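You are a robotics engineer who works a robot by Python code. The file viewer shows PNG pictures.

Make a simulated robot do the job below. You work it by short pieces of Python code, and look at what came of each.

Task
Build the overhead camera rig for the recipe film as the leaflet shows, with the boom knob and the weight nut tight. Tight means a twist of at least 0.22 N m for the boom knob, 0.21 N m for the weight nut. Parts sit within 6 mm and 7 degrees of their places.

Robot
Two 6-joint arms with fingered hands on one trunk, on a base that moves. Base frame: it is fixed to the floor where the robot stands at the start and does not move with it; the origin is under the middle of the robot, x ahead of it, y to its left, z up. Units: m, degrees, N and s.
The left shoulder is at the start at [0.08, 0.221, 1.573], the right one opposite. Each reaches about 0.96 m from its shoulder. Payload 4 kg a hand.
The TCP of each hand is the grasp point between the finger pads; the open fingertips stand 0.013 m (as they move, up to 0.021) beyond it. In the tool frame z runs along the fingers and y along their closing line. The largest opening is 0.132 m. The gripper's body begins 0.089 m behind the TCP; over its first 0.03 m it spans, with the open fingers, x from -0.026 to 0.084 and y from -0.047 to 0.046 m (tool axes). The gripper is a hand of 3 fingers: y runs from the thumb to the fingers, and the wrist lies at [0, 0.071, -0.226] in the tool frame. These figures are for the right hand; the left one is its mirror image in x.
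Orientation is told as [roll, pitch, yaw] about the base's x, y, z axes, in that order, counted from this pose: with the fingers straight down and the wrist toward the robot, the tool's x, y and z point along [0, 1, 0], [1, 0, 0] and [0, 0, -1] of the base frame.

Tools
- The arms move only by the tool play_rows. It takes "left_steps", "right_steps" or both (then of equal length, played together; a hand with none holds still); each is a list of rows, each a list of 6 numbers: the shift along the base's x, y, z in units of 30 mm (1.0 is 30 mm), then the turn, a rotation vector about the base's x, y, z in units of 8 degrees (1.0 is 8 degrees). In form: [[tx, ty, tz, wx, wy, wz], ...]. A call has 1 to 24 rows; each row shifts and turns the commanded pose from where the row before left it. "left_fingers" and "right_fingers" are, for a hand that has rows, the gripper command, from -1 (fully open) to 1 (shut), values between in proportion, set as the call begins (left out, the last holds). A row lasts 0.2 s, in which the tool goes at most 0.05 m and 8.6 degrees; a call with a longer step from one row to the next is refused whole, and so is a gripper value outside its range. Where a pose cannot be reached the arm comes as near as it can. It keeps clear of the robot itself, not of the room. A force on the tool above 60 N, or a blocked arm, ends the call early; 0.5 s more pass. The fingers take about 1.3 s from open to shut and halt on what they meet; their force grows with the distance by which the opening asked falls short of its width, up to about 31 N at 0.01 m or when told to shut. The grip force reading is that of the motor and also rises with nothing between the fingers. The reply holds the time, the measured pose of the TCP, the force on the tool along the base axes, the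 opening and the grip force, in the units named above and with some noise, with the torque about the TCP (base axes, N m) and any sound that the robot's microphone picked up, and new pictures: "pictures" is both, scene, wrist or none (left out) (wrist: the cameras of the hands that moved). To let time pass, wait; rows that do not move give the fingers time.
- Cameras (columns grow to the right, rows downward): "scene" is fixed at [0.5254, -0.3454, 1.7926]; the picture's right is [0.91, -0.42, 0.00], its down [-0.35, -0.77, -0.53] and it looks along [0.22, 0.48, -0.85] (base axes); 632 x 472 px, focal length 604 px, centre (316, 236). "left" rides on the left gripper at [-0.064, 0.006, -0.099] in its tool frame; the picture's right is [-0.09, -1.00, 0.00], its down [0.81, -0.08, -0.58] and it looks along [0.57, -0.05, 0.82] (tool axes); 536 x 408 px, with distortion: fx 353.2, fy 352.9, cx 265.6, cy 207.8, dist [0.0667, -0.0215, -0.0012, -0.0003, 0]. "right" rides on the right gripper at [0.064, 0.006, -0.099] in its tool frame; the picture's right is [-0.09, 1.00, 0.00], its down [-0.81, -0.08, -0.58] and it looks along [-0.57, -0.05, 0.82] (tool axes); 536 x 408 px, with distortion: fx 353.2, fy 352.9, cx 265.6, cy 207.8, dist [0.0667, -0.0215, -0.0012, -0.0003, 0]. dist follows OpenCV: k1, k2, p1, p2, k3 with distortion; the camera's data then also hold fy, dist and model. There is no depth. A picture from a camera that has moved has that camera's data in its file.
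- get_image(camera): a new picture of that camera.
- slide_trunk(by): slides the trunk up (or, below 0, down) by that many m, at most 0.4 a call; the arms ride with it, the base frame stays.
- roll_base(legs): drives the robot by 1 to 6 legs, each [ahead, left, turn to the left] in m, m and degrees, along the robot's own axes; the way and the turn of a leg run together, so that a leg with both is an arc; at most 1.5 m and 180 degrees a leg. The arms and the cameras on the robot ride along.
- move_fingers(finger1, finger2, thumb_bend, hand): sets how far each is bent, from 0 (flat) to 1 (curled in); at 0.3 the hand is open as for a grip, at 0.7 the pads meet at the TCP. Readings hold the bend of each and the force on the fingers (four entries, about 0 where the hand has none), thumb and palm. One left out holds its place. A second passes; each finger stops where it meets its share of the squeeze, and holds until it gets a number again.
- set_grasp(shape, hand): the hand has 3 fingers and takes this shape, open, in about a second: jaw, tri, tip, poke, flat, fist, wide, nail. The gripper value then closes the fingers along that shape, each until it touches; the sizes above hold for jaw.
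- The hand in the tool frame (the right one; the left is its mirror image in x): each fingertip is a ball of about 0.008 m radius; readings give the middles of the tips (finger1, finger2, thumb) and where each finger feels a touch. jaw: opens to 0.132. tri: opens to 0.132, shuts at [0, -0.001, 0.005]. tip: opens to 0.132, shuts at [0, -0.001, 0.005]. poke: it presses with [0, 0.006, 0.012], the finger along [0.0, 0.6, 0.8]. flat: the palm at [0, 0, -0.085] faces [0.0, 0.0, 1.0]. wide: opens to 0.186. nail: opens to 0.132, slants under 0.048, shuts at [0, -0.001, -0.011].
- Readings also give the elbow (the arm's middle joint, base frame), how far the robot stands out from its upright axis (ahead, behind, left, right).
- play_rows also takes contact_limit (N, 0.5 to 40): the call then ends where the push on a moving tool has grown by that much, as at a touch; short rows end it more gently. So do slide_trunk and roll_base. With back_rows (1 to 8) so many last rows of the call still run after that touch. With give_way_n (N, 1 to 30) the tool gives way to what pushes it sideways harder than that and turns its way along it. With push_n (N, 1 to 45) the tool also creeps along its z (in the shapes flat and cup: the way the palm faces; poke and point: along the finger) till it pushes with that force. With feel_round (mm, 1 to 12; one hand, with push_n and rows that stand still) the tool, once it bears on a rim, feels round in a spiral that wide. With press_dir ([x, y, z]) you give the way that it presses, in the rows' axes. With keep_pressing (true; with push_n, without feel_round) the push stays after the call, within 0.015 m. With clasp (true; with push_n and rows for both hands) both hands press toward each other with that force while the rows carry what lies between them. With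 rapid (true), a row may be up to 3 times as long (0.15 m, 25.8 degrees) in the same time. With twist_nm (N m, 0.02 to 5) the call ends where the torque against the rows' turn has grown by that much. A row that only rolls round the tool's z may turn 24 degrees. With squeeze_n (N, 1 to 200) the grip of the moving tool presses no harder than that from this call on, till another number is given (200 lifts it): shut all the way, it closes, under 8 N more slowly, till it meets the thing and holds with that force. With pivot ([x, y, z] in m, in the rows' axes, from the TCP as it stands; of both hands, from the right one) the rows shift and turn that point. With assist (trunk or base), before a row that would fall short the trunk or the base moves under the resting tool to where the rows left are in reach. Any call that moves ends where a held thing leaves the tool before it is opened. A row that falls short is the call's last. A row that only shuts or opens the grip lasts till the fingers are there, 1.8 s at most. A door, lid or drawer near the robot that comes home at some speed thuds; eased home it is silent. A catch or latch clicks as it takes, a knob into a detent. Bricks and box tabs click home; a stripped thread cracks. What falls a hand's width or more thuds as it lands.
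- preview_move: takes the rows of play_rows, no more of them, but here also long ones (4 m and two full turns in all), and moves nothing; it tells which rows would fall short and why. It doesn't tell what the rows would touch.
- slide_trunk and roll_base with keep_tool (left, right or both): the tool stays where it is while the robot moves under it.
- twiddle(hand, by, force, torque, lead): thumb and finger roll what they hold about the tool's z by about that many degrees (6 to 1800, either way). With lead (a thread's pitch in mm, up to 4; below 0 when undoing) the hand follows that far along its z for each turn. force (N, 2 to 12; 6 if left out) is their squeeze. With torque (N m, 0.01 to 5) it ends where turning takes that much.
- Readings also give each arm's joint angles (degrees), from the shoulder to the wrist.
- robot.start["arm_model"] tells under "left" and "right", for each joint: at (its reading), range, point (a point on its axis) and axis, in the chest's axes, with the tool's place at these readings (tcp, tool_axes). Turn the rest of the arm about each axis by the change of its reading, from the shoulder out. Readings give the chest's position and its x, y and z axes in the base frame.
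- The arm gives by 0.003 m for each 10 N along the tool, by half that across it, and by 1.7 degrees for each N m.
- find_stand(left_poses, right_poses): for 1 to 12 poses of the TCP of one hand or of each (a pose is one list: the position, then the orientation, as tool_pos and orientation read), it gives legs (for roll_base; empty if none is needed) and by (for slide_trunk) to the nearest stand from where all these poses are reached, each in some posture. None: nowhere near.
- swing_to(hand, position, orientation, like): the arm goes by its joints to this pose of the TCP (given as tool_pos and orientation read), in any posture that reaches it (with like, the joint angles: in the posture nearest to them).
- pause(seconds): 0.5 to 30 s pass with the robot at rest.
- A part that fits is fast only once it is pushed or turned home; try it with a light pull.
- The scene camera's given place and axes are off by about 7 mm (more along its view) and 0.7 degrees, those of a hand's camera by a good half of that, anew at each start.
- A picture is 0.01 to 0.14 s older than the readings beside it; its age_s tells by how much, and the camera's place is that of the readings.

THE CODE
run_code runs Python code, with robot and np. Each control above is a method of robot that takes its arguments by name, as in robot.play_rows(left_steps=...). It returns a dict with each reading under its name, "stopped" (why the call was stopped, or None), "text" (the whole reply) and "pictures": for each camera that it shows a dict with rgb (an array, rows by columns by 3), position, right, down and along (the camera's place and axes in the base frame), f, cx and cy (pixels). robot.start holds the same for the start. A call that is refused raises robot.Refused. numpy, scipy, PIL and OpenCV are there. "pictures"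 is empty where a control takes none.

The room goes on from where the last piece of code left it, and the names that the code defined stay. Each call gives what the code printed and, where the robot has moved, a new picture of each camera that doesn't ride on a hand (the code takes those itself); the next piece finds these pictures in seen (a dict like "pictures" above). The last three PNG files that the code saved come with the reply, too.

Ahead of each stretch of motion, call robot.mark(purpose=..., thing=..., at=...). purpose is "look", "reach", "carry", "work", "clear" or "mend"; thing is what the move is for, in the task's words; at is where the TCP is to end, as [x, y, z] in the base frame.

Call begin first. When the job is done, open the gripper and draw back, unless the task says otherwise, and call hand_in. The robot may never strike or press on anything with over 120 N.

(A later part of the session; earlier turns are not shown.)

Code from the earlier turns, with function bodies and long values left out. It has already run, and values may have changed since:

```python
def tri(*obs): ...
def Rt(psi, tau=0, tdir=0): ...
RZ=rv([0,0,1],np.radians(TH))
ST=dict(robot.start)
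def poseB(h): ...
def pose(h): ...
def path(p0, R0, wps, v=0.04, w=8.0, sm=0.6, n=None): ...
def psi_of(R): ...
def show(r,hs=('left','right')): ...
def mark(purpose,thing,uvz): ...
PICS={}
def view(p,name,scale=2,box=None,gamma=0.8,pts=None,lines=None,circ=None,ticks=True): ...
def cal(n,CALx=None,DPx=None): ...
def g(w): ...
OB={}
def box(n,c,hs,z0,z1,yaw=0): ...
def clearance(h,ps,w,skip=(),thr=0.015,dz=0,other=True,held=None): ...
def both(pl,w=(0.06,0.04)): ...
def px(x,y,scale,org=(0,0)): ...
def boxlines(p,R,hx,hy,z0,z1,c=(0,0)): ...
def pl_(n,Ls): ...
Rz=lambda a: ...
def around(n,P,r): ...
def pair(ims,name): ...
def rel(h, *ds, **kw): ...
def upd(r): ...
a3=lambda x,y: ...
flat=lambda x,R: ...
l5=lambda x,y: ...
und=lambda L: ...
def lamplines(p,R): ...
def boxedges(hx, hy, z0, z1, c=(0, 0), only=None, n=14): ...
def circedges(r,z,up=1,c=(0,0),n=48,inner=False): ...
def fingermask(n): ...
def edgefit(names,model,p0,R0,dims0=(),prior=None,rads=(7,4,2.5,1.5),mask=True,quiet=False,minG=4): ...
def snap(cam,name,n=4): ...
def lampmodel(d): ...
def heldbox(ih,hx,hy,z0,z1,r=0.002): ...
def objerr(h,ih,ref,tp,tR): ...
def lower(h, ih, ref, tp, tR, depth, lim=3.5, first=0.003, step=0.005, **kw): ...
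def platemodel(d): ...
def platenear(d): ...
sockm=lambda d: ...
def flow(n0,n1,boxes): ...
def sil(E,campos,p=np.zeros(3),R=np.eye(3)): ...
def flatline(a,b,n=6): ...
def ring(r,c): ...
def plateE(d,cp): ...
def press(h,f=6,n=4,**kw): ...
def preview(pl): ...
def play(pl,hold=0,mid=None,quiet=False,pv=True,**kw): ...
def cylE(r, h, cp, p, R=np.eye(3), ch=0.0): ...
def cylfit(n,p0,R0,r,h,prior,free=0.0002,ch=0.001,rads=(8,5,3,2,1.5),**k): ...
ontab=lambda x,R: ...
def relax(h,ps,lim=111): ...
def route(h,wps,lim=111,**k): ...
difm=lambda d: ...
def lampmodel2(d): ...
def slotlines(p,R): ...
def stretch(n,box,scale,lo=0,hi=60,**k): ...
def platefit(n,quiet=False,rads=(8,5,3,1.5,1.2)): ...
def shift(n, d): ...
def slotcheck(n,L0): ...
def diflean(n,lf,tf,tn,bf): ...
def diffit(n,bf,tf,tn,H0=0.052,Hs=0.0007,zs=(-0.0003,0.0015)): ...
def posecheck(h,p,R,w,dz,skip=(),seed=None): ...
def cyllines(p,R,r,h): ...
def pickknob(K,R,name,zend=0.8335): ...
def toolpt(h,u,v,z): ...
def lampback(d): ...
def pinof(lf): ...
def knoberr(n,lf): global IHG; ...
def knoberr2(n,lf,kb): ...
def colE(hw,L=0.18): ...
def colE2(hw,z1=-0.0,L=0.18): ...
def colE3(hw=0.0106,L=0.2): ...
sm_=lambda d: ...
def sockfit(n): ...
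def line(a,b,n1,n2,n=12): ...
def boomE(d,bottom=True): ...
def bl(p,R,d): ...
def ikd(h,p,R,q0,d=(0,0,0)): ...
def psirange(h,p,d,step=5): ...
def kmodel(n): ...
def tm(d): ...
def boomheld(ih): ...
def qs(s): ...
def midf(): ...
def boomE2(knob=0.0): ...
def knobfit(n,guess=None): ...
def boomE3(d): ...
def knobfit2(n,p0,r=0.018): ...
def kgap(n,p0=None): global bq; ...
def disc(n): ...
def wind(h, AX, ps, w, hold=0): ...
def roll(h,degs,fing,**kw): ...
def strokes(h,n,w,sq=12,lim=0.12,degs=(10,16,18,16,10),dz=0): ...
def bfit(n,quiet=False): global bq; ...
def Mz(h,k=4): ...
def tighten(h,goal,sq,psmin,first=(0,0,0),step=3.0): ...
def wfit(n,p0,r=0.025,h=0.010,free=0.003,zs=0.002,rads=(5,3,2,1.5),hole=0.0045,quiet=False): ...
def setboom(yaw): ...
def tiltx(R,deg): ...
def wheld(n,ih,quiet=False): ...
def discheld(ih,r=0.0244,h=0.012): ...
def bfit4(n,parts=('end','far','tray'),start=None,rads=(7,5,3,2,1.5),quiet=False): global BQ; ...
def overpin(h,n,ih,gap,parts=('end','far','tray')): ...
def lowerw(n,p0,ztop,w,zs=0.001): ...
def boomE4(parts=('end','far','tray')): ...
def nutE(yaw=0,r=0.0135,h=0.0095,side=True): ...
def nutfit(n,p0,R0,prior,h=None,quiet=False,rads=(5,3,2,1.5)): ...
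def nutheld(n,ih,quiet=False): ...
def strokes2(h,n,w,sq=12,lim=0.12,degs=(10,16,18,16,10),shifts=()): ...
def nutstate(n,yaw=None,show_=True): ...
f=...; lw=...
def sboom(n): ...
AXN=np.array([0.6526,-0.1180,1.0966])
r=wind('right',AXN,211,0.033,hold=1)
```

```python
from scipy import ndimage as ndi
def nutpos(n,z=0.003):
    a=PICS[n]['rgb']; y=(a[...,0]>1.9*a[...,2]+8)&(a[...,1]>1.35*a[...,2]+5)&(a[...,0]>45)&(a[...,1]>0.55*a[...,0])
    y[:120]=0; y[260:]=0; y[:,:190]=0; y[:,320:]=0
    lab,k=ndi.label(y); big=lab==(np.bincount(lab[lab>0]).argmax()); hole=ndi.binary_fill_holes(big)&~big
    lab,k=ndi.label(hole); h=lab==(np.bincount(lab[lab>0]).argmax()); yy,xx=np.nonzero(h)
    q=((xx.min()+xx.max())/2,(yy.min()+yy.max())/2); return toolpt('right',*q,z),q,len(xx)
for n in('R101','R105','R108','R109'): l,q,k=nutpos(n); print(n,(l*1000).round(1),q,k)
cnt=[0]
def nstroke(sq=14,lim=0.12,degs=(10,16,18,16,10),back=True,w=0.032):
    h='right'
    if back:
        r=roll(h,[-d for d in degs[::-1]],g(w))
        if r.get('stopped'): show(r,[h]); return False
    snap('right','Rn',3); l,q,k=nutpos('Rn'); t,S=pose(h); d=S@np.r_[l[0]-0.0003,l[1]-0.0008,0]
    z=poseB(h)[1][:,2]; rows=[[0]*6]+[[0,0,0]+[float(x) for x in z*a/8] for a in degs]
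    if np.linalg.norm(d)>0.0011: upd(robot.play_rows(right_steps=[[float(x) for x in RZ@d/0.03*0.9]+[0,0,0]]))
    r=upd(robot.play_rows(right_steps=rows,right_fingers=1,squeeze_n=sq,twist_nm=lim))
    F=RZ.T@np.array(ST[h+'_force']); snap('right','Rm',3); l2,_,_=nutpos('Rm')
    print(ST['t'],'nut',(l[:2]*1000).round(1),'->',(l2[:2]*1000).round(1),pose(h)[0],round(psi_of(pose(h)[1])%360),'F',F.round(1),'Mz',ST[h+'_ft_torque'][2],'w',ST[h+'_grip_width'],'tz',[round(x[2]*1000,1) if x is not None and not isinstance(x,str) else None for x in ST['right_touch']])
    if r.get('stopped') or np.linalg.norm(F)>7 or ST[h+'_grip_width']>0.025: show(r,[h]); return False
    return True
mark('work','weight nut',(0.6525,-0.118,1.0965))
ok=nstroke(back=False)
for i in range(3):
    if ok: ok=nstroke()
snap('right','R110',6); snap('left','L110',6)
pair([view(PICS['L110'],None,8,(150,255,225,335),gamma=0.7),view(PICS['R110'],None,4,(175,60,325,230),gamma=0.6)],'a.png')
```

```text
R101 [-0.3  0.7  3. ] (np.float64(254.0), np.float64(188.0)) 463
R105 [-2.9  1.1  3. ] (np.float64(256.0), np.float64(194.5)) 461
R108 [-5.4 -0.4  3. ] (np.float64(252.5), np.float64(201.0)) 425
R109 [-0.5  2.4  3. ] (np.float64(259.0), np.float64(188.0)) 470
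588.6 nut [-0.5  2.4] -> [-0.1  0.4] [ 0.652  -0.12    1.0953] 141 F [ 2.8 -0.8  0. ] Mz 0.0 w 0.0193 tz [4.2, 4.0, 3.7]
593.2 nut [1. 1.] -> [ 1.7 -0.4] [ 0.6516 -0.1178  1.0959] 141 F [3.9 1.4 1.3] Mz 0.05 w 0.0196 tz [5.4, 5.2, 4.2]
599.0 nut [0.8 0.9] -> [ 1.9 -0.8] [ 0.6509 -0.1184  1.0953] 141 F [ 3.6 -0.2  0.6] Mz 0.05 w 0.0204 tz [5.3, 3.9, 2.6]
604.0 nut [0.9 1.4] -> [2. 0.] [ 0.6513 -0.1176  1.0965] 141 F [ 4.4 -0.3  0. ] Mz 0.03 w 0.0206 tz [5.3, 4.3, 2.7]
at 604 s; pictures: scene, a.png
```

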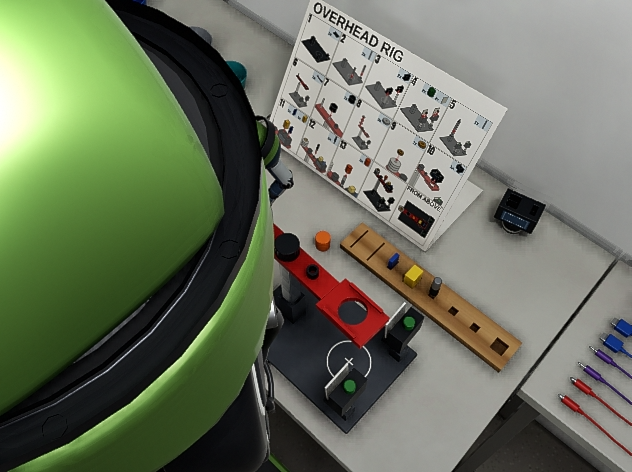

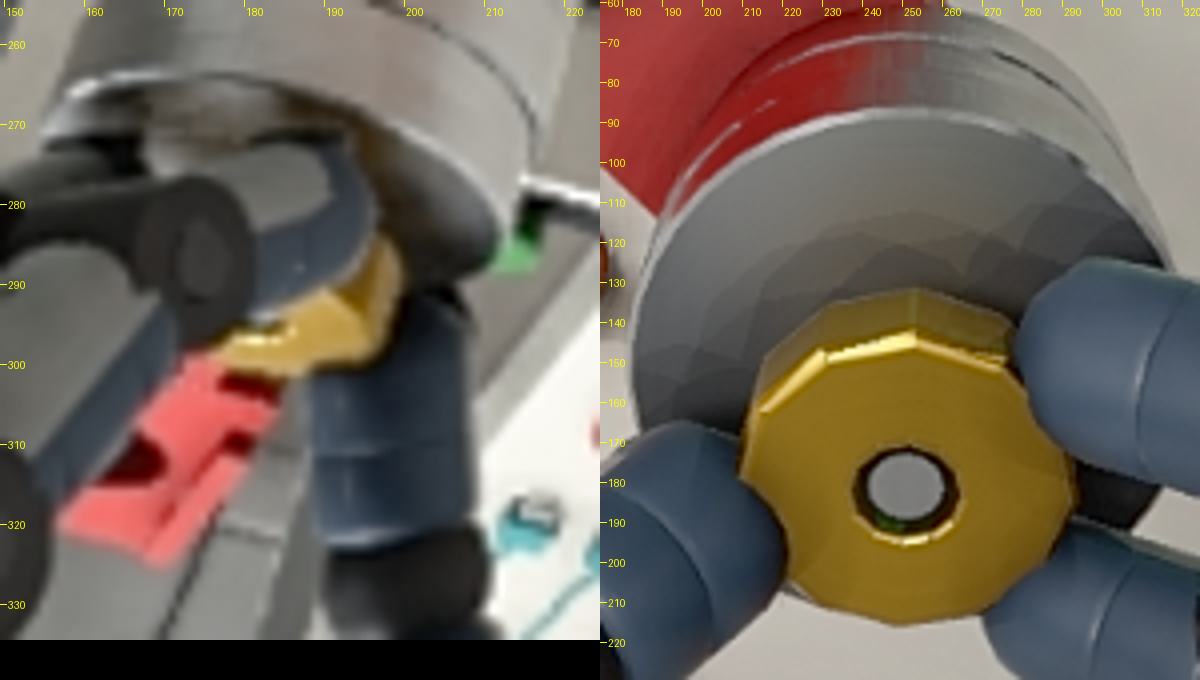

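```python
def nstroke(sq=14,lim=0.12,degs=(10,16,18,16,10),back=70,w=0.033,tgt=(-0.0001,0.0017)):
    h='right'
    if back:
        r=roll(h,[-back*f for f in(1/7,8/35,9/35,8/35,1/7)],g(w))
        if r.get('stopped'): show(r,[h]); return False
    snap('right','Rn',3); l,q,k=nutpos('Rn',0.0038); t,S=pose(h); d=S@np.r_[l[0]-tgt[0],l[1]-tgt[1],0]
    z=poseB(h)[1][:,2]; rows=[[0]*6]+[[0,0,0]+[float(x) for x in z*a/8] for a in degs]
    if np.linalg.norm(d)>0.0011: upd(robot.play_rows(right_steps=[[float(x) for x in RZ@d/0.03*0.9]+[0,0,0]]))
    r=upd(robot.play_rows(right_steps=rows,right_fingers=1,squeeze_n=sq,twist_nm=lim))
    F=RZ.T@np.array(ST[h+'_force']); snap('right','Rm',3); l2,_,_=nutpos('Rm',0.0038)
    print(ST['t'],'nut',(l[:2]*1000).round(1),'->',(l2[:2]*1000).round(1),pose(h)[0],round(psi_of(pose(h)[1])%360),'F',F.round(1),'Mz',ST[h+'_ft_torque'][2],'w',ST[h+'_grip_width'],'tz',[round(x[2]*1000,1) if x is not None and not isinstance(x,str) else None for x in ST['right_touch']])
    if r.get('stopped') or np.linalg.norm(F)>7 or ST[h+'_grip_width']>0.025 or ST[h+'_ft_torque'][2]>0.11: show(r,[h]); return False
    return True
ok=True
for i in range(4):
    if ok: ok=nstroke(sq=18,degs=(8,12,12,12,12,8,6))
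snap('right','R111',6); snap('left','L111',6)
pair([view(PICS['L111'],None,8,(150,255,225,335),gamma=0.7),view(PICS['R111'],None,4,(175,60,325,230),gamma=0.6)],'a.png')
```

```text
609.1 nut [0.1 0.9] -> [-0.5  0.9] [ 0.651  -0.1185  1.0963] 141 F [ 2.6 -2.3 -0.2] Mz 0.0 w 0.018 tz [5.1, 4.5, 4.1]
615.1 nut [-0.2  0.2] -> [0.6 1.7] [ 0.6522 -0.1195  1.0969] 141 F [ 3.5 -0.5  1.1] Mz 0.01 w 0.0184 tz [4.6, 5.7, 3.1]
621.4 nut [-0.1  2.9] -> [-1.1  1.8] [ 0.6516 -0.1207  1.0952] 141 F [ 4.  -5.4  0.1] Mz 0.05 w 0.0195 tz [5.5, 3.6, 3.8]
627.3 nut [0.5 1.1] -> [1.6 1.4] [ 0.6527 -0.1173  1.097 ] 141 F [ 3.7 -2.6  0. ] Mz 0.05 w 0.0186 tz [4.7, 3.2, 4.5]
at 627 s; pictures: scene, a.png
```

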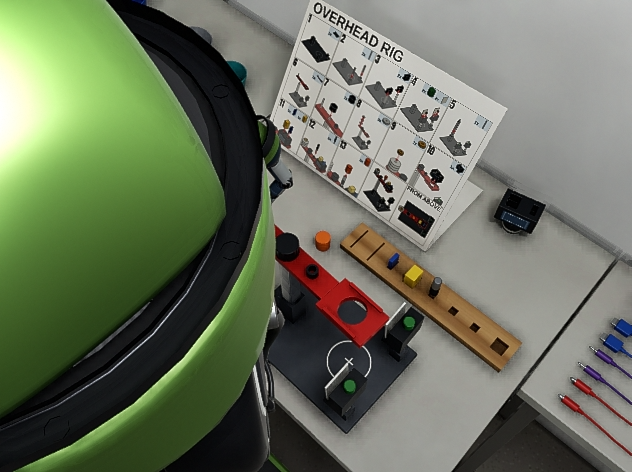

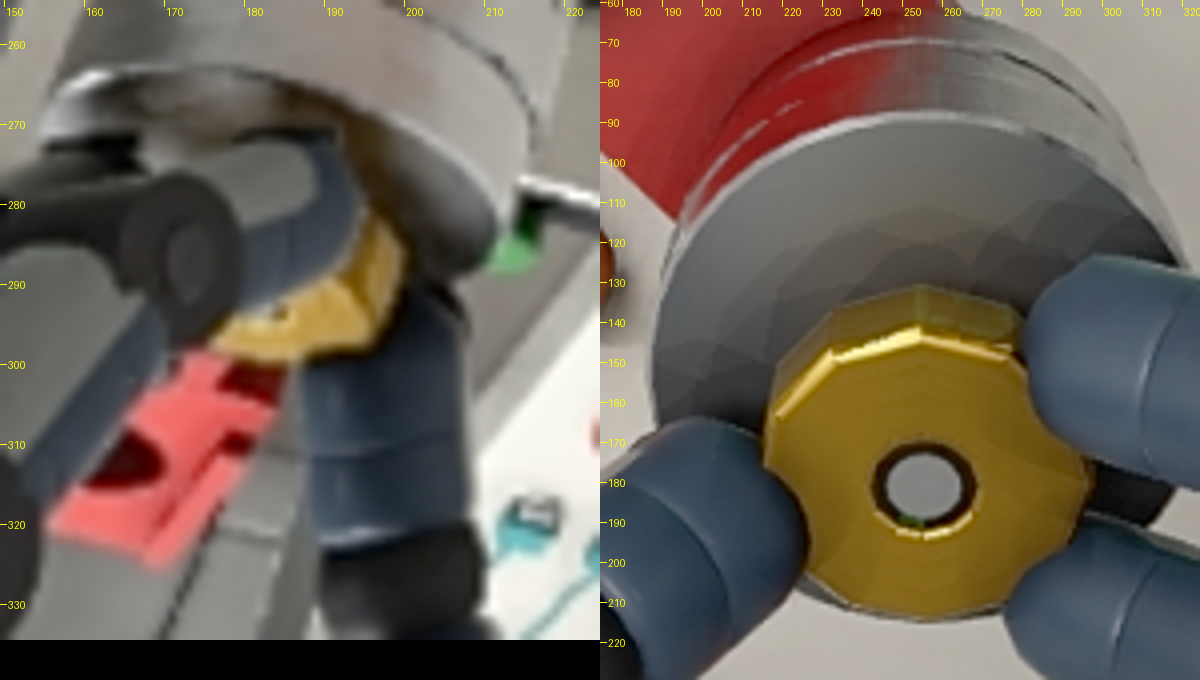

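```python
ok=True
for i in range(3):
    if ok: ok=nstroke(sq=16,degs=(8,12,12,12,12,8,6),tgt=(0.0,0.0017))
snap('right','R112',6); snap('left','L112',6)
pair([view(PICS['L112'],None,8,(150,255,225,335),gamma=0.7),view(PICS['R112'],None,4,(175,60,325,230),gamma=0.6)],'a.png')
```

```text
632.9 nut [0.1 1.4] -> [0.1 1.4] [ 0.6541 -0.1201  1.0959] 141 F [ 2.3 -4.2  1.1] Mz 0.05 w 0.0167 tz [5.0, 4.9, 4.2]
638.2 nut [0.  1.9] -> [1.6 1.9] [ 0.6535 -0.1176  1.0966] 167 F [ 1.6 -0.9  0.4] Mz 0.03 w 0.0188 tz [5.5, 4.1, 3.7]
STOPPED: stopped in row 6 (right hand): the torque grew by the amount asked; the commanded pose is now the measured one
t=638.2 right uvz [ 0.6535 -0.1176  1.0966] psi 167.1 z [ 0.012 -0.001 -1.   ] F [ 1.6 -0.9  0.4] M [-0.03  0.03  0.03] w 0.0188 gf 15.7 ff [12.3, 7.2, 0.0, 0.0, 16.2, 0.0] q [ -53    1  115  -37  -96 -124]
  > right joints allow a turn about the tool's z of: [30.0, -50.0]
  > stopped in row 6 (right hand): the torque grew by the amount asked; the commanded pose is now the measured one
  > right_touch: [[0.0095, 0.0135, 0.0055], [-0.0079, 0.0126, 0.0041], [0.001, -0.0115, 0.0037]]
at 638 s; pictures: scene, a.png
```

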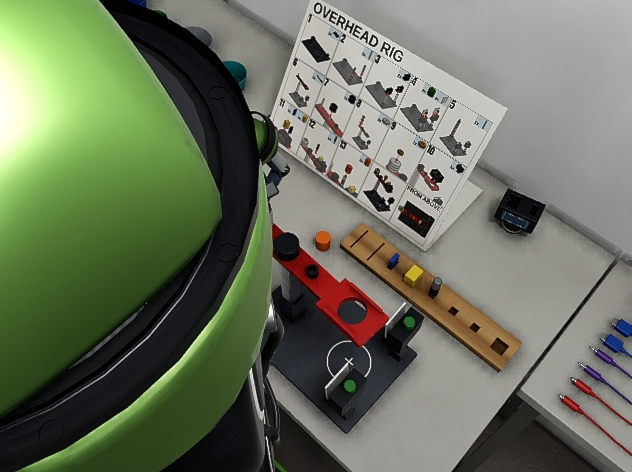

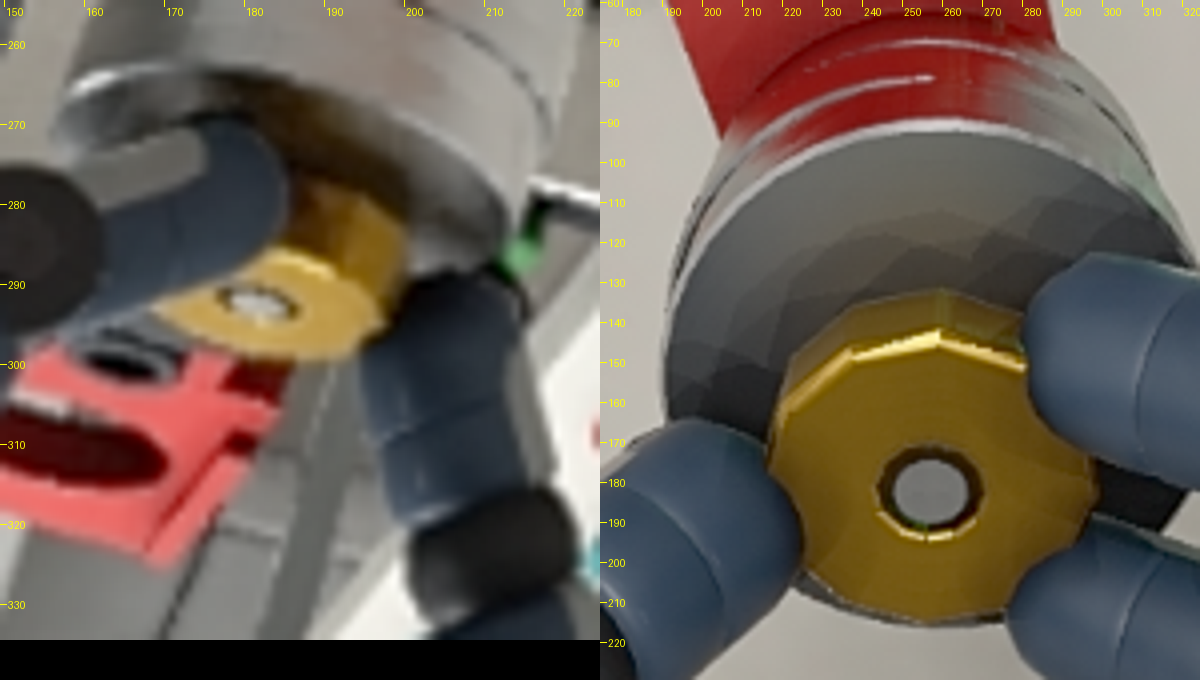

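```python
def tighten(h,goal,sq,psmin,first=(0,0,0),step=4.0):
    m=-1; i=0
    while m<goal:
        a=psi_of(pose(h)[1])%360; d=step if m<goal-0.08 else step*0.75
        if a-d<psmin: print('end of stroke'); return False
        r=upd(robot.play_rows(**{h+'_steps':[[float(x) for x in RZ@np.array(first if i==0 else (0,0,0),float)/0.03]+[0,0,-d/8]],h+'_fingers':1},squeeze_n=sq)); i+=1
        m=r[h+'_ft_torque'][2]; snap(h,'T%d'%i,2)
        print(ST['t'],'psi %.1f'%(psi_of(pose(h)[1])%360),'Mz',m,'F',(RZ.T@np.array(r[h+'_force'])).round(1),'w',r[h+'_grip_width'],'tz',[round(x[2]*1000,1) if x is not None and not isinstance(x,str) else None for x in ST[h+'_touch']],r.get('stopped') or '',[l for l in r['text'].split('\n') if 'heard' in l])
        if r.get('stopped') or np.linalg.norm(r[h+'_force'])>9 or r[h+'_grip_width']<0.014: return False
    return True
ok=tighten('right',0.34,26,140,first=(0.0003,0,-0.0005))
snap('right','R113',6); snap('left','L113',6)
pair([view(PICS['L113'],None,8,(150,255,225,335),gamma=0.7),view(PICS['R113'],None,4,(175,60,325,230),gamma=0.6)],'a.png')
```

```text
638.9 psi 163.4 Mz 0.1 F [ 2.1 -1.7  1.5] w 0.019 tz [5.9, 4.0, 3.3]  []
639.5 psi 159.5 Mz 0.06 F [-0.7 -2.5  1.2] w 0.019 tz [5.1, 3.4, 3.2]  []
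640.2 psi 155.6 Mz 0.11 F [-0.4 -3.6  0.1] w 0.0189 tz [5.8, 3.8, 3.3]  []
640.8 psi 151.5 Mz 0.19 F [-0.9 -3.7  0.2] w 0.0188 tz [5.0, 3.7, 3.0]  []
641.4 psi 147.8 Mz 0.22 F [-0.3 -5.3 -0.2] w 0.0188 tz [4.9, 3.3, 3.1]  []
642.2 psi 143.8 Mz 0.21 F [ 0.1 -5.2 -0.7] w 0.0188 tz [4.6, 4.1, 3.8]  []
end of stroke
at 642 s; pictures: scene, a.png
```

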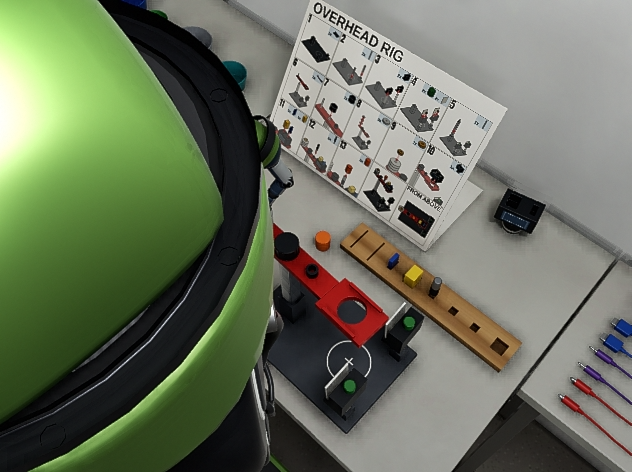

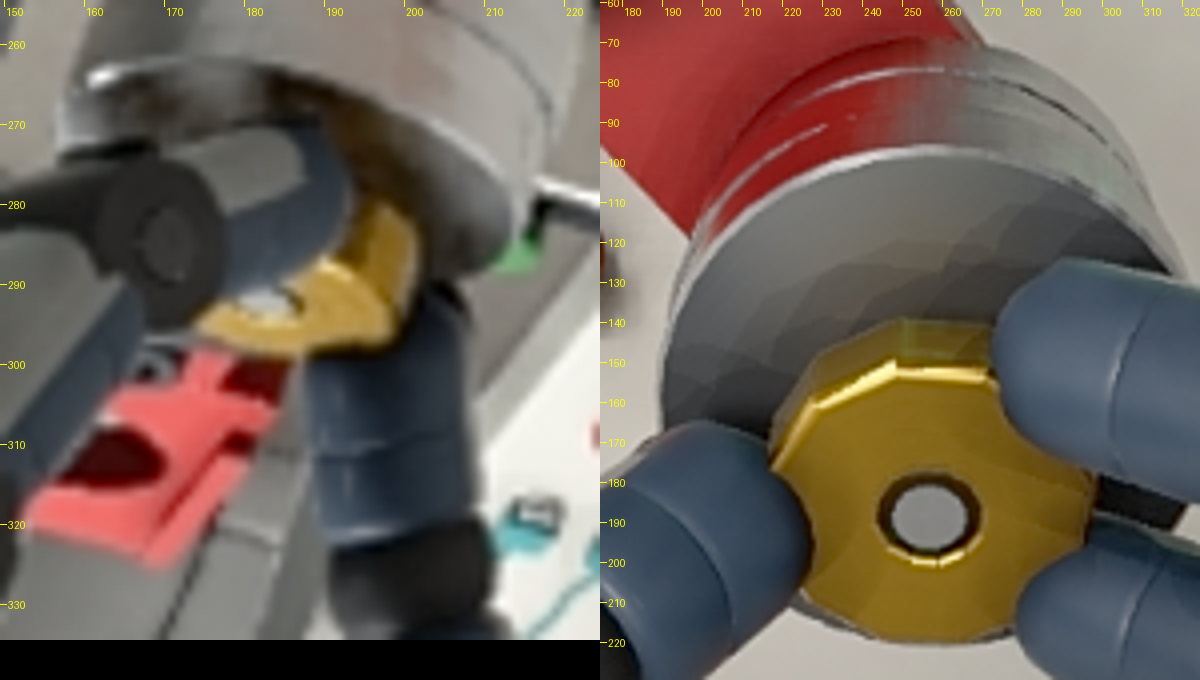

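```python
r=roll('right',[-10,-20,-20,-10],g(0.033))
snap('right','R114',4); l,q,k=nutpos('R114',0.0045); t,S=pose('right'); d=S@np.r_[l[0]-0.0008,l[1]-0.0012,0]; print(l,d,t)
r=rel('right',(d[0]*0.9,d[1]*0.9,-0.0005))
r=upd(robot.play_rows(right_steps=[[0]*6],right_fingers=1,squeeze_n=200)); show(r,['right'])
snap('right','R115',4)
if ST['right_grip_width']<0.025: ok=tighten('right',0.34,200,160,step=5)
snap('right','R116',6); snap('left','L116',6)
pair([view(PICS['L116'],None,8,(150,255,225,335),gamma=0.7),view(PICS['R115'],None,4,(175,60,325,230),gamma=0.6),view(PICS['R116'],None,4,(175,60,325,230),gamma=0.6)],'a.png')
```

```text
[-0.0008  0.0022  0.0045] [-0.0015  0.0011 -0.    ] [ 0.6537 -0.1186  1.0955]
t=645.7 right uvz [ 0.6519 -0.1177  1.0947] psi -156.7 z [ 0.01  -0.007 -1.   ] F [ 0.3 -0.3  0. ] M [-0.04 -0.01  0.  ] w 0.0352 gf 0.1 ff [0.0, 0.1, 0.0, 0.1, 0.0, 0.0] q [ -48   -4  120  -17  -80 -157]
  > right joints allow a turn about the tool's z of: [70.0, -10.0]
t=647.3 right uvz [ 0.6532 -0.1158  1.0938] psi -156.6 z [ 0.013 -0.008 -1.   ] F [1.9 2.7 0.4] M [ 0.01 -0.    0.  ] w 0.0185 gf 30.6 ff [12.6, 2.9, 0.0, 0.1, 17.0, 0.1] q [ -48   -4  120  -17  -80 -157]
  > right joints allow a turn about the tool's z of: [70.0, -10.0]
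  > right_touch: [[0.0111, 0.0149, 0.0046], [-0.0073, 0.0061, 0.0096], [0.0011, -0.0087, 0.001]]
648.0 psi 198.7 Mz 0.23 F [ 1.4  4.2 -0.5] w 0.0173 tz [5.3, 9.6, 2.6]  []
648.7 psi 193.9 Mz 0.28 F [2.7 3.1 0.1] w 0.0164 tz [3.7, 9.8, 1.5]  []
649.2 psi 190.5 Mz 0.31 F [3.1 2.2 3.4] w 0.0164 tz [4.4, 10.1, 1.7]  []
649.9 psi 186.3 Mz 0.32 F [3.1 1.7 0.4] w 0.0166 tz [4.0, 9.3, 2.7]  []
650.5 psi 183.0 Mz 0.35 F [2.8 0.5 0.3] w 0.0155 tz [4.1, 11.0, 2.5]  []
at 651 s; pictures: scene, a.png
```

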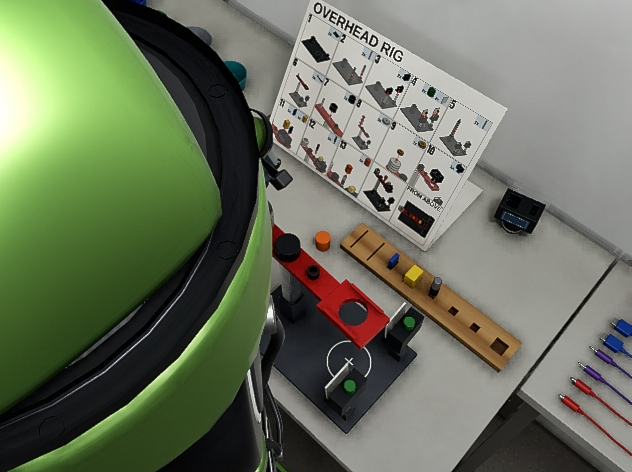

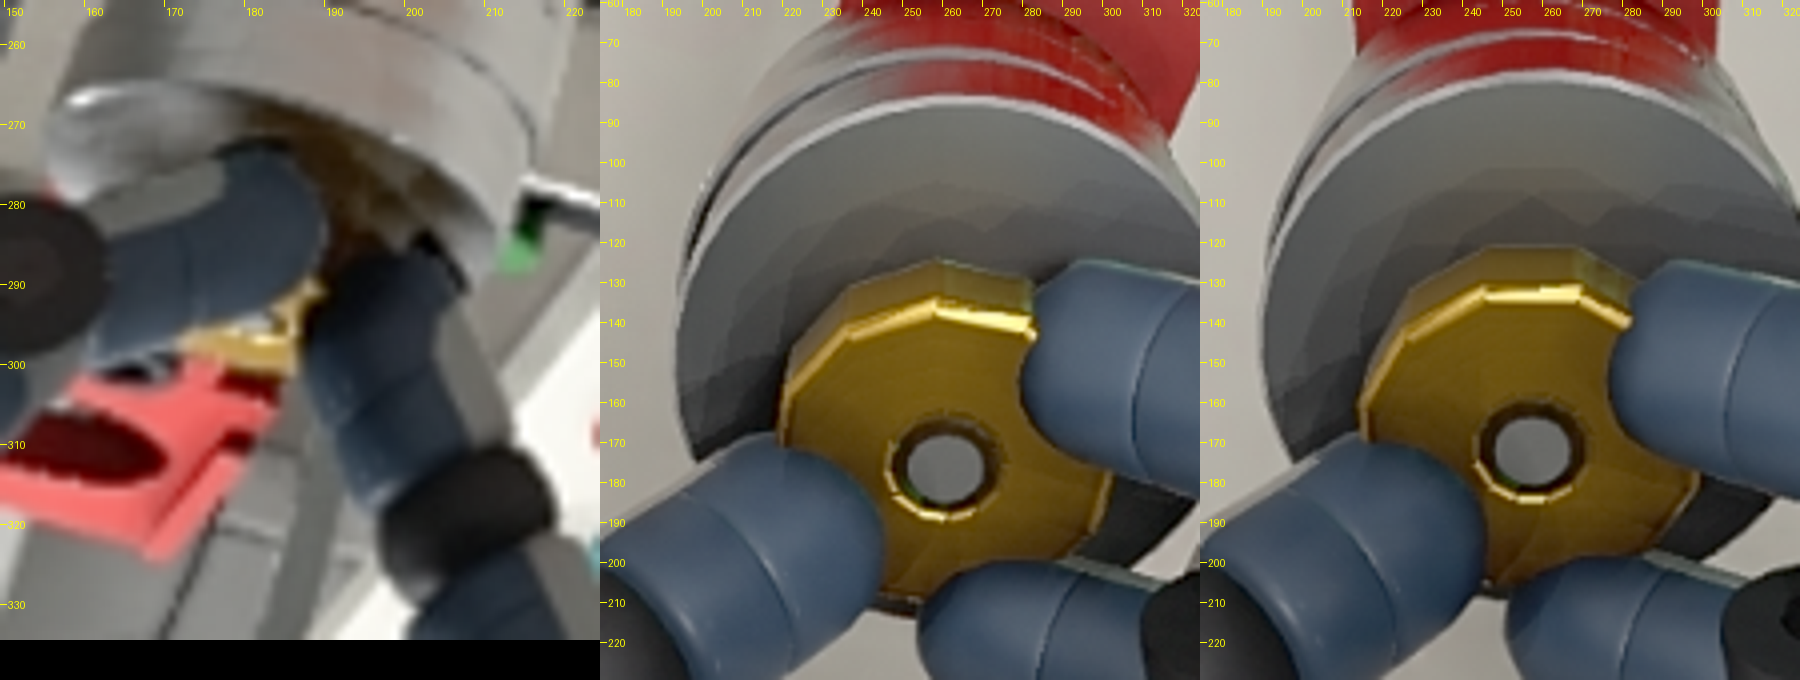

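```python
snap('scene','S116',6); sb=sboom('S116'); print('lens hole',sb[0]+sb[1]@[0.13,0,0])
r=upd(robot.play_rows(right_steps=[[0,0,0,0,0,3/8],[0,0,0,0,0,3/8]],twist_nm=0.42)); show(r,['right'])
snap('scene','S117',6); sb=sboom('S117'); print('lens hole',sb[0]+sb[1]@[0.13,0,0])
```

```text
['S116'] pos [ 0.6472 -0.1908  1.043 ] moved [-1.3 -0.8  0. ] yaw -92.5 tilt [ 0. -0.] dims [] n [102] rms 0.42 sd [0.3 0.2 0.3] [0.2 0.2 0.2]
lens hole [ 0.6415 -0.3207  1.043 ]
t=651.4 right uvz [ 0.652  -0.1152  1.0946] psi -171.8 z [ 0.011 -0.009 -1.   ] F [2.2 3.  0.2] M [-0.03  0.    0.13] w 0.0147 gf 30.9 ff [21.6, 5.7, 0.0, 0.0, 25.1, 0.0] q [ -51   -2  118  -27  -85 -142]
  > right joints allow a turn about the tool's z of: [50.0, -20.0]
  > right_touch: [[0.0105, 0.013, 0.0032], [-0.0079, 0.0036, 0.0093], [0.0012, -0.0093, 0.002]]
['S117'] pos [ 0.6471 -0.1909  1.043 ] moved [-1.4 -0.9  0. ] yaw -92.4 tilt [ 0. -0.] dims [] n [103] rms 0.43 sd [0.3 0.3 0.3] [0.2 0.2 0.2]
lens hole [ 0.6416 -0.3208  1.043 ]
at 651 s; pictures: scene
```

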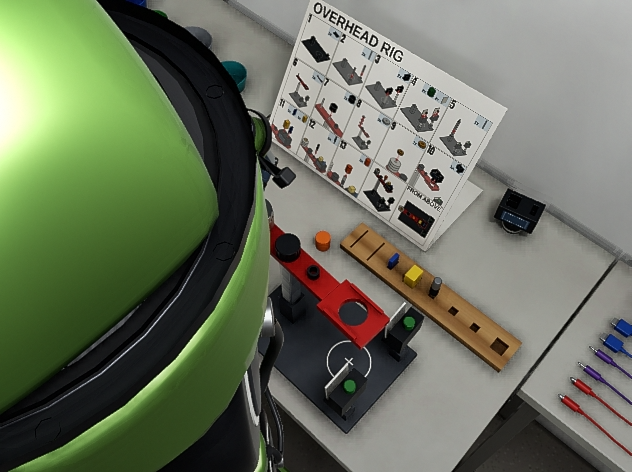

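```python
setboom(-2.4); box('wts',(0.652,-0.121),(0.022,0.022),1.043,1.081); box('bpin',(0.652,-0.121),(0.012,0.012),1.04,1.094)
box('stand',(1.04,-0.068),(0.07,0.21),0.8225,0.83)
CP=np.array([1.067,-0.363,0.877])
print('camera pick')
for ps in(102.9,-77.1):
  for tau in(15,25,35):
    for dz in(-0.10,-0.14,-0.18):
        x=posecheck('right',CP,Rt(ps,tau,12.9),0.088,dz,skip=('cam','table','table2'))
        if x: print(ps,tau,dz,x)
print('camera place')
for ps in(90,-90):
  for tau in(15,25,35):
    for z in(1.069,1.11):
        print(ps,tau,z,posecheck('right',(0.643,-0.32,z),Rt(ps-2.4,tau,-2.4),0.088,0,skip=('cam','tray')))
```

```text
camera pick
102.9 15 -0.18 [([-8, 49, 33, -42, -69, -78], {'leaflet': (0, 'wrist')})]
102.9 25 -0.14 [([-7, 41, 39, -45, -60, -70], {})]
102.9 25 -0.18 [([-7, 39, 50, -42, -66, -76], {'tray': (18, 'upper')})]
102.9 35 -0.1 [([-7, 37, 35, -53, -48, -54], {})]
102.9 35 -0.14 [([-7, 33, 49, -47, -55, -64], {})]
102.9 35 -0.18 [([-7, 31, 59, -43, -60, -70], {'tray': (-10, 'forearm')})]
-77.1 25 -0.18 [([6, 47, 34, 47, -78, 54], {})]
-77.1 35 -0.14 [([7, 42, 33, 54, -69, 40], {})]
-77.1 35 -0.18 [([7, 38, 47, 51, -75, 48], {})]
camera place
90 15 1.069 []
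90 15 1.11 []
90 25 1.069 [([-38, -20, 127, -48, -111, -57], {'boom': (7, 'finger'), 'bhold': (8, 'finger')})]
90 25 1.11 []
90 35 1.069 [([-44, -25, 127, -53, -107, -44], {'boom': (6, 'finger'), 'bhold': (7, 'finger')})]
90 35 1.11 [([-44, -24, 133, -55, -111, -50], {})]
-90 15 1.069 [([-2, -24, 131, 39, -89, 95], {'boom': (12, 'finger'), 'bhold': (10, 'finger')})]
-90 15 1.11 [([-2, -22, 137, 39, -95, 100], {})]
-90 25 1.069 [([-2, -30, 133, 39, -77, 86], {'boom': (12, 'finger'), 'bhold': (11, 'finger')})]
-90 25 1.11 [([-2, -29, 139, 38, -83, 91], {})]
-90 35 1.069 [([-4, -37, 133, 41, -64, 76], {'boom': (12, 'finger'), 'bhold': (11, 'finger')})]
-90 35 1.11 [([-4, -36, 139, 39, -70, 81], {})]
at 651 s; pictures: none, as the robot has not moved
```

```python
def minclear(h,p,R,w,dz,skip):
    out=[]
    for q,b in posecheck(h,np.array(p),R,w,dz,skip=skip):
        m=min([v[0] for v in b.values()] or [25]); out.append((m,q,{k:v for k,v in b.items() if v[0]<12}))
    return max(out,key=lambda x:x[0]) if out else None
camOB=OB.pop('cam'); box('camP',(0.644,-0.32),(0.0225,0.0365),1.043,1.083)
def search(name,h,p,w,pss,taus,dzs,skip,td=None):
    print('--',name,h)
    for ps in pss:
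        for tau,tdir in taus:
            for dz in dzs:
                x=minclear(h,p,Rt(ps,tau,tdir),w,dz,skip)
                if x and x[0]>=3: print(ps,tau,tdir,dz,x)
T=[(0,0),(20,90),(20,-90)]
search('bat','left',(0.8385,-0.30,0.858),0.042,(180,0),T,(0,-0.06,-0.125),('bat','rack','table'))
search('bat','right',(0.8385,-0.30,0.858),0.042,(180,0),T,(0,-0.06),('bat','rack','table'))
T=[(0,0),(20,0),(35,0),(20,180)]
search('card','right',(0.8385,-0.257,0.857),0.018,(90,-90),T,(0,),('bat','card','rack','table'))
search('card','left',(0.8385,-0.257,0.857),0.018,(90,-90),T,(0,-0.06),('bat','card','rack','table'))
```

```text
-- bat left
180 0 0 -0.06 (13, [-40, 29, 45, -34, -47, -123], {})
180 20 -90 0 (10, [-34, 27, 35, -22, -20, -122], {'bpin': (10, 'forearm')})
-- bat right
0 0 0 -0.06 (24, [-10, 36, 34, 7, -110, 10], {})
0 20 90 -0.06 (23, [-2, 35, 32, 17, -108, -6], {})
-- card right
90 0 0 0 (20, [-23, 38, 17, -37, -77, -51], {})
90 20 0 0 (6, [-27, 18, 50, -45, -78, -41], {'stud': (6, 'forearm')})
-90 0 0 0 (20, [-8, 23, 44, 43, -68, 81], {})
-- card left
90 0 0 -0.06 (9, [-26, 29, 46, 41, -62, 100], {'bpin': (9, 'forearm')})
at 651 s; pictures: none, as the robot has not moved
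```

```python
OB.pop('camP'); OB['cam']=camOB
bt=edgefit(['R59','R60','L66'],lambda d:boxedges(d[0],d[1],-0.02,0,only=('top','side'),n=8),np.array([0.8387,-0.2994,0.862]),np.eye(3),[0.015,0.01],prior=flat,rads=(4,3,2,1.5),minG=6)
cd=edgefit(['R59','R60','L66'],lambda d:boxedges(d[0],d[1],-0.018,0,only=('top','side'),n=8),np.array([0.8387,-0.255,0.860]),np.eye(3),[0.012,0.0035],prior=flat,rads=(4,3,2,1.5),minG=6)
pair([view(PICS[n],None,5,around(n,(0.8387,-0.28,0.85),60),lines=pl_(n,boxlines(bt[0],bt[1],*bt[2],-0.025,0)+boxlines(cd[0],cd[1],*cd[2],-0.023,0))) for n in('R59','L66')],'a.png')
RC=Rt(102.9,35,12.9)
p,R=pose('right')
pr=path(p,R,[(p+[0,0,0.035],R,0.02),((0.72,-0.27,1.14),Rt(165,10,0)),((0.86,-0.50,1.12),Rt(115,30,5)),((0.95,-0.56,1.08),RC)],v=0.045)
LB=Rt(180)
pL=path(*pose('left'),[((0.72,0.04,1.14),Rt(-160,8,-90),0.02),((0.81,-0.10,1.12),Rt(-168),0.03),((0.8387,-0.27,1.03),LB),((0.8387,-0.2994,0.975),LB,0.03)],v=0.04)
n=max(len(pL),len(pr)); pL+=[pL[-1]]*(n-len(pL)); pr+=[pr[-1]]*(n-len(pr))
clearance('left',pL,0.045,thr=0.04,other=False); clearance('right',pr,0.05,thr=0.04,other=False)
pl={'left':pL,'right':pr}; both(pl,(0.045,0.06)); print(preview(pl))
```

```text
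['R59', 'R60', 'L66'] pos [ 0.8405 -0.3001  0.8588] moved [ 1.8 -0.7 -3.2] yaw 0.8 tilt [-0. -0.] dims [0.0138 0.0091] n [56, 56, 56] rms 0.43 sd [0.5 0.2 0.5] [0.1 0.1 0.5]
['R59', 'R60', 'L66'] pos [ 0.8451 -0.2564  0.8538] moved [ 6.4 -1.4 -6.2] yaw 0.5 tilt [-0.  0.] dims [0.011  0.0038] n [56, 56, 56] rms 0.42 sd [0.7 0.2 0.7] [0.1 0.1 0.5]
left 18 rows; short: [] qmin [ -40  -15   61  -29  -87 -170] qmax [  16   26  137   12  -58 -131] | near: {}
right 18 rows; short: [] qmin [ -51   -9   90  -31  -90 -145] qmax [  16   13  130  -25  -58 -101] | near: {'bpin': (11, 0, 'finger'), 'wts': (10, 0, 'finger')}
arm-arm mm 96 at 17
True
at 651 s; pictures: scene, a.png
```

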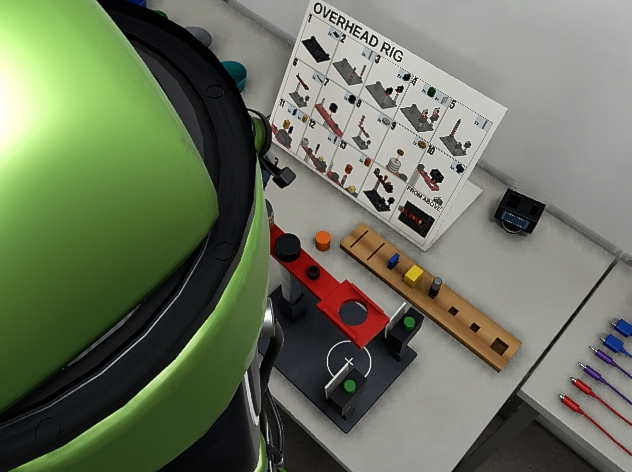

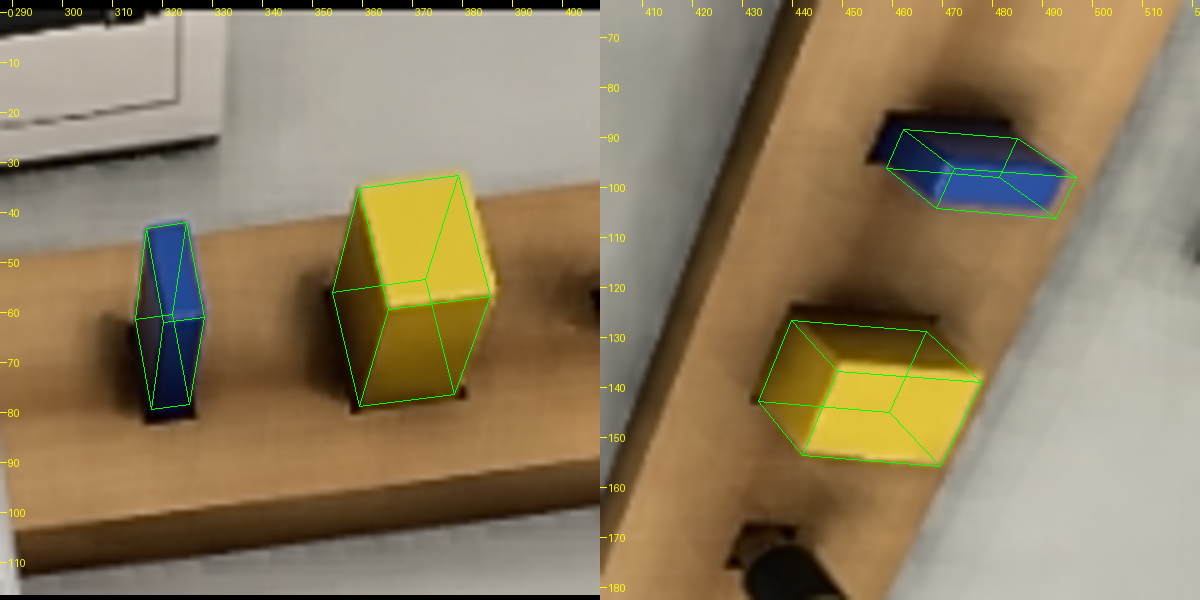

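```python
mark('clear','weight nut',pose('right')[0]+[0,0,0.035])
r=upd(robot.play_rows(right_steps=[[0]*6],right_fingers=g(0.045))); show(r,['right'])
snap('right','R118',6); snap('left','L118',6)
p,R=pose('right')
pr=path(p,R,[(p+[0,0,0.035],R,0.02),((0.72,-0.27,1.14),Rt(165,10,0)),((0.86,-0.50,1.12),Rt(115,30,5)),((0.95,-0.56,1.08),RC)],v=0.045)
n=max(len(pL),len(pr)); pL+=[pL[-1]]*(n-len(pL)); pr+=[pr[-1]]*(n-len(pr))
mark('reach','battery',(0.839,-0.2995,0.858))
r=play({'left':pL,'right':pr},hold=1,left_fingers=g(0.042),right_fingers=g(0.088))
snap('left','L119',6); snap('right','R119',6)
clearance('left',[(pose('left')[0]-[0,0,0.062],pose('left')[1])],0.042,dz=-0.062,thr=0.04); clearance('right',[(pose('right')[0]-[0,0,0.062],pose('right')[1])],0.088,dz=-0.062,thr=0.04)
pair([view(PICS['L118'],None,6,(140,235,235,335),gamma=0.7),view(PICS['R118'],None,3.5,(175,50,335,230),gamma=0.6)],'a.png')
pair([view(PICS['L119'],None,1.4,gamma=0.7),view(PICS['R119'],None,1.4,gamma=0.7)],'b.png')
```

```text
t=652.8 right uvz [ 0.6507 -0.1169  1.0945] psi -172.1 z [ 0.009 -0.009 -1.   ] F [-0.1 -1.1 -0.7] M [-0.04  0.01 -0.01] w 0.0465 gf 0.1 ff [0.0, 0.1, 0.0, 0.0, 0.0, 0.1] q [ -51   -2  118  -27  -85 -142]
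  > right joints allow a turn about the tool's z of: [50.0, -20.0]
t=657.6 left uvz [ 0.8363 -0.3031  0.9729] psi 179.8 z [ 0.003  0.004 -1.   ] F [-0.5  0.  -0.4] M [ 0.01 -0.   -0.02] w 0.0411 gf 0.0 ff [0.0, 0.0, 0.0, 0.1, 0.0, 0.1] q [ -41   25   62  -30  -58 -130]
t=657.6 right uvz [ 0.9498 -0.5589  1.0778] psi 103.0 z [ 0.556  0.129 -0.821] F [ 0.2 -0.2  0.7] M [ 0.03 -0.01 -0.01] w 0.0868 gf 0.1 ff [0.0, 0.0, 0.1, 0.1, 0.0, 0.0] q [  16   13   91  -25  -58 -101]
  > left joints allow a turn about the tool's z of: [30.0, -70.0]
  > right joints allow a turn about the tool's z of: [300.0, -50.0]
left 1 rows; short: [] qmin [ -41   25   61  -30  -58 -130] qmax [ -41   25   61  -30  -58 -130] | near: {'mic': (28, 0, 'finger'), 'bat': (35, 0, 'finger')}
right 1 rows; short: [] qmin [  15   13   90  -25  -58 -101] qmax [  15   13   90  -25  -58 -101] | near: {}
at 658 s; pictures: scene, a.png, b.png
```

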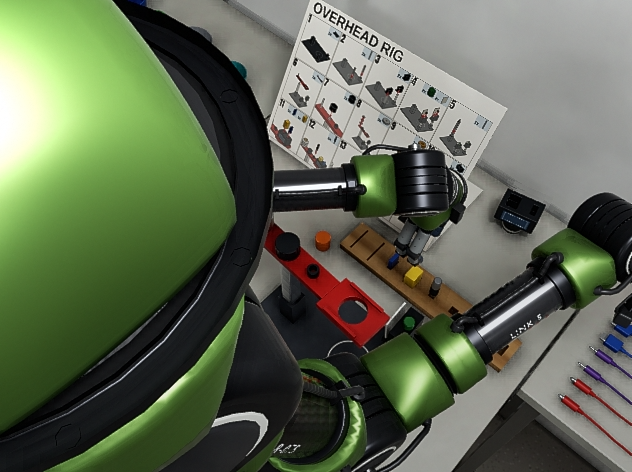

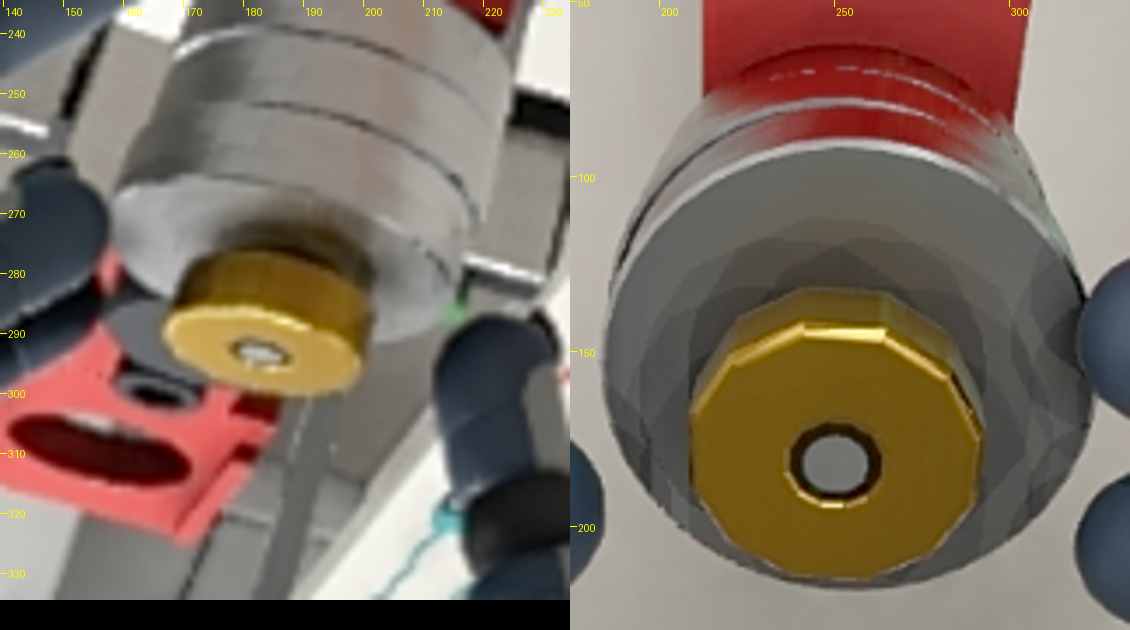

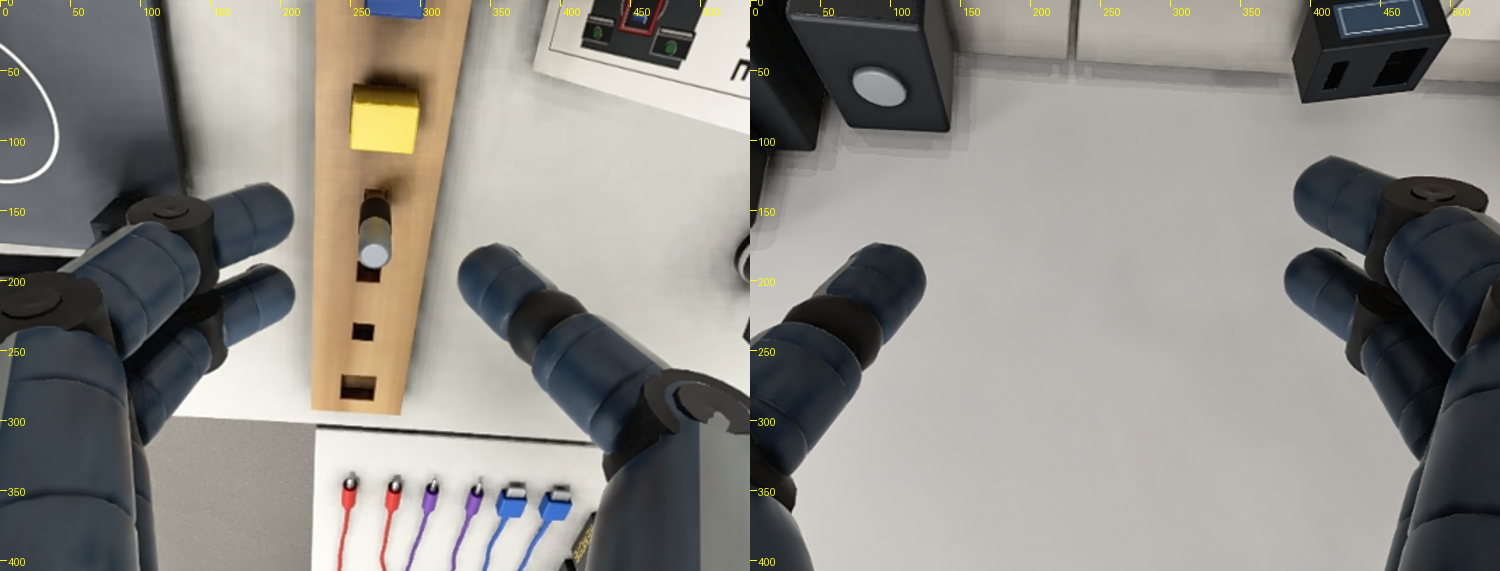

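```python
r=upd(robot.slide_trunk(by=-0.062)); show(r)
snap('left','L120',6)
bt=edgefit(['L119','L120'],lambda d:boxedges(d[0],d[1],-0.02,0,only=('top','side'),n=8),np.array([0.8387,-0.2994,0.861]),np.eye(3),[0.014,0.0092],prior=flat,rads=(8,5,3,2,1.5),minG=6)
bt1=edgefit(['L120'],lambda d:boxedges(*bt[2],-0.02,0,only=('top','side'),n=8),bt[0],bt[1],prior=lambda x,R:flat(x,R)+[(x[2]-bt[0][2])/0.001],rads=(3,2,1.5),minG=6)
view(PICS['L120'],'a.png',4,(170,0,370,240),lines=pl_('L120',boxlines(bt1[0],bt1[1],*bt[2],-0.025,0)))
```

```text
t=658.9 left uvz [ 0.8371 -0.3024  0.9116] psi 179.8 z [ 0.002  0.006 -1.   ] F [-0.4 -0.2  0.1] M [-0.01  0.01 -0.02] w 0.0411 gf 0.1 ff [0.0, 0.1, 0.0, 0.0, 0.0, 0.0] q [ -41   25   62  -30  -58 -130]
t=658.9 right uvz [ 0.9506 -0.5592  1.0169] psi 103.1 z [ 0.555  0.132 -0.821] F [-0.9  1.  -0.3] M [-0.01  0.04  0.02] w 0.0868 gf 0.0 ff [0.0, 0.0, 0.0, 0.1, 0.0, 0.1] q [  16   13   91  -25  -58 -101]
['L119', 'L120'] pos [ 0.839  -0.3016  0.8542] moved [ 0.3 -2.2 -6.8] yaw 0.7 tilt [ 0. -0.] dims [0.0147 0.01  ] n [48, 48] rms 0.32 sd [0.1 0.4 1. ] [0.1 0.1 0.4]
['L120'] pos [ 0.839  -0.3015  0.8543] moved [-0.   0.1  0.2] yaw 0.6 tilt [ 0. -0.] dims [] n [48] rms 0.28 sd [0.1 0.2 0.5] [0.1 0.1 0.5]
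at 659 s; pictures: scene, a.png
```

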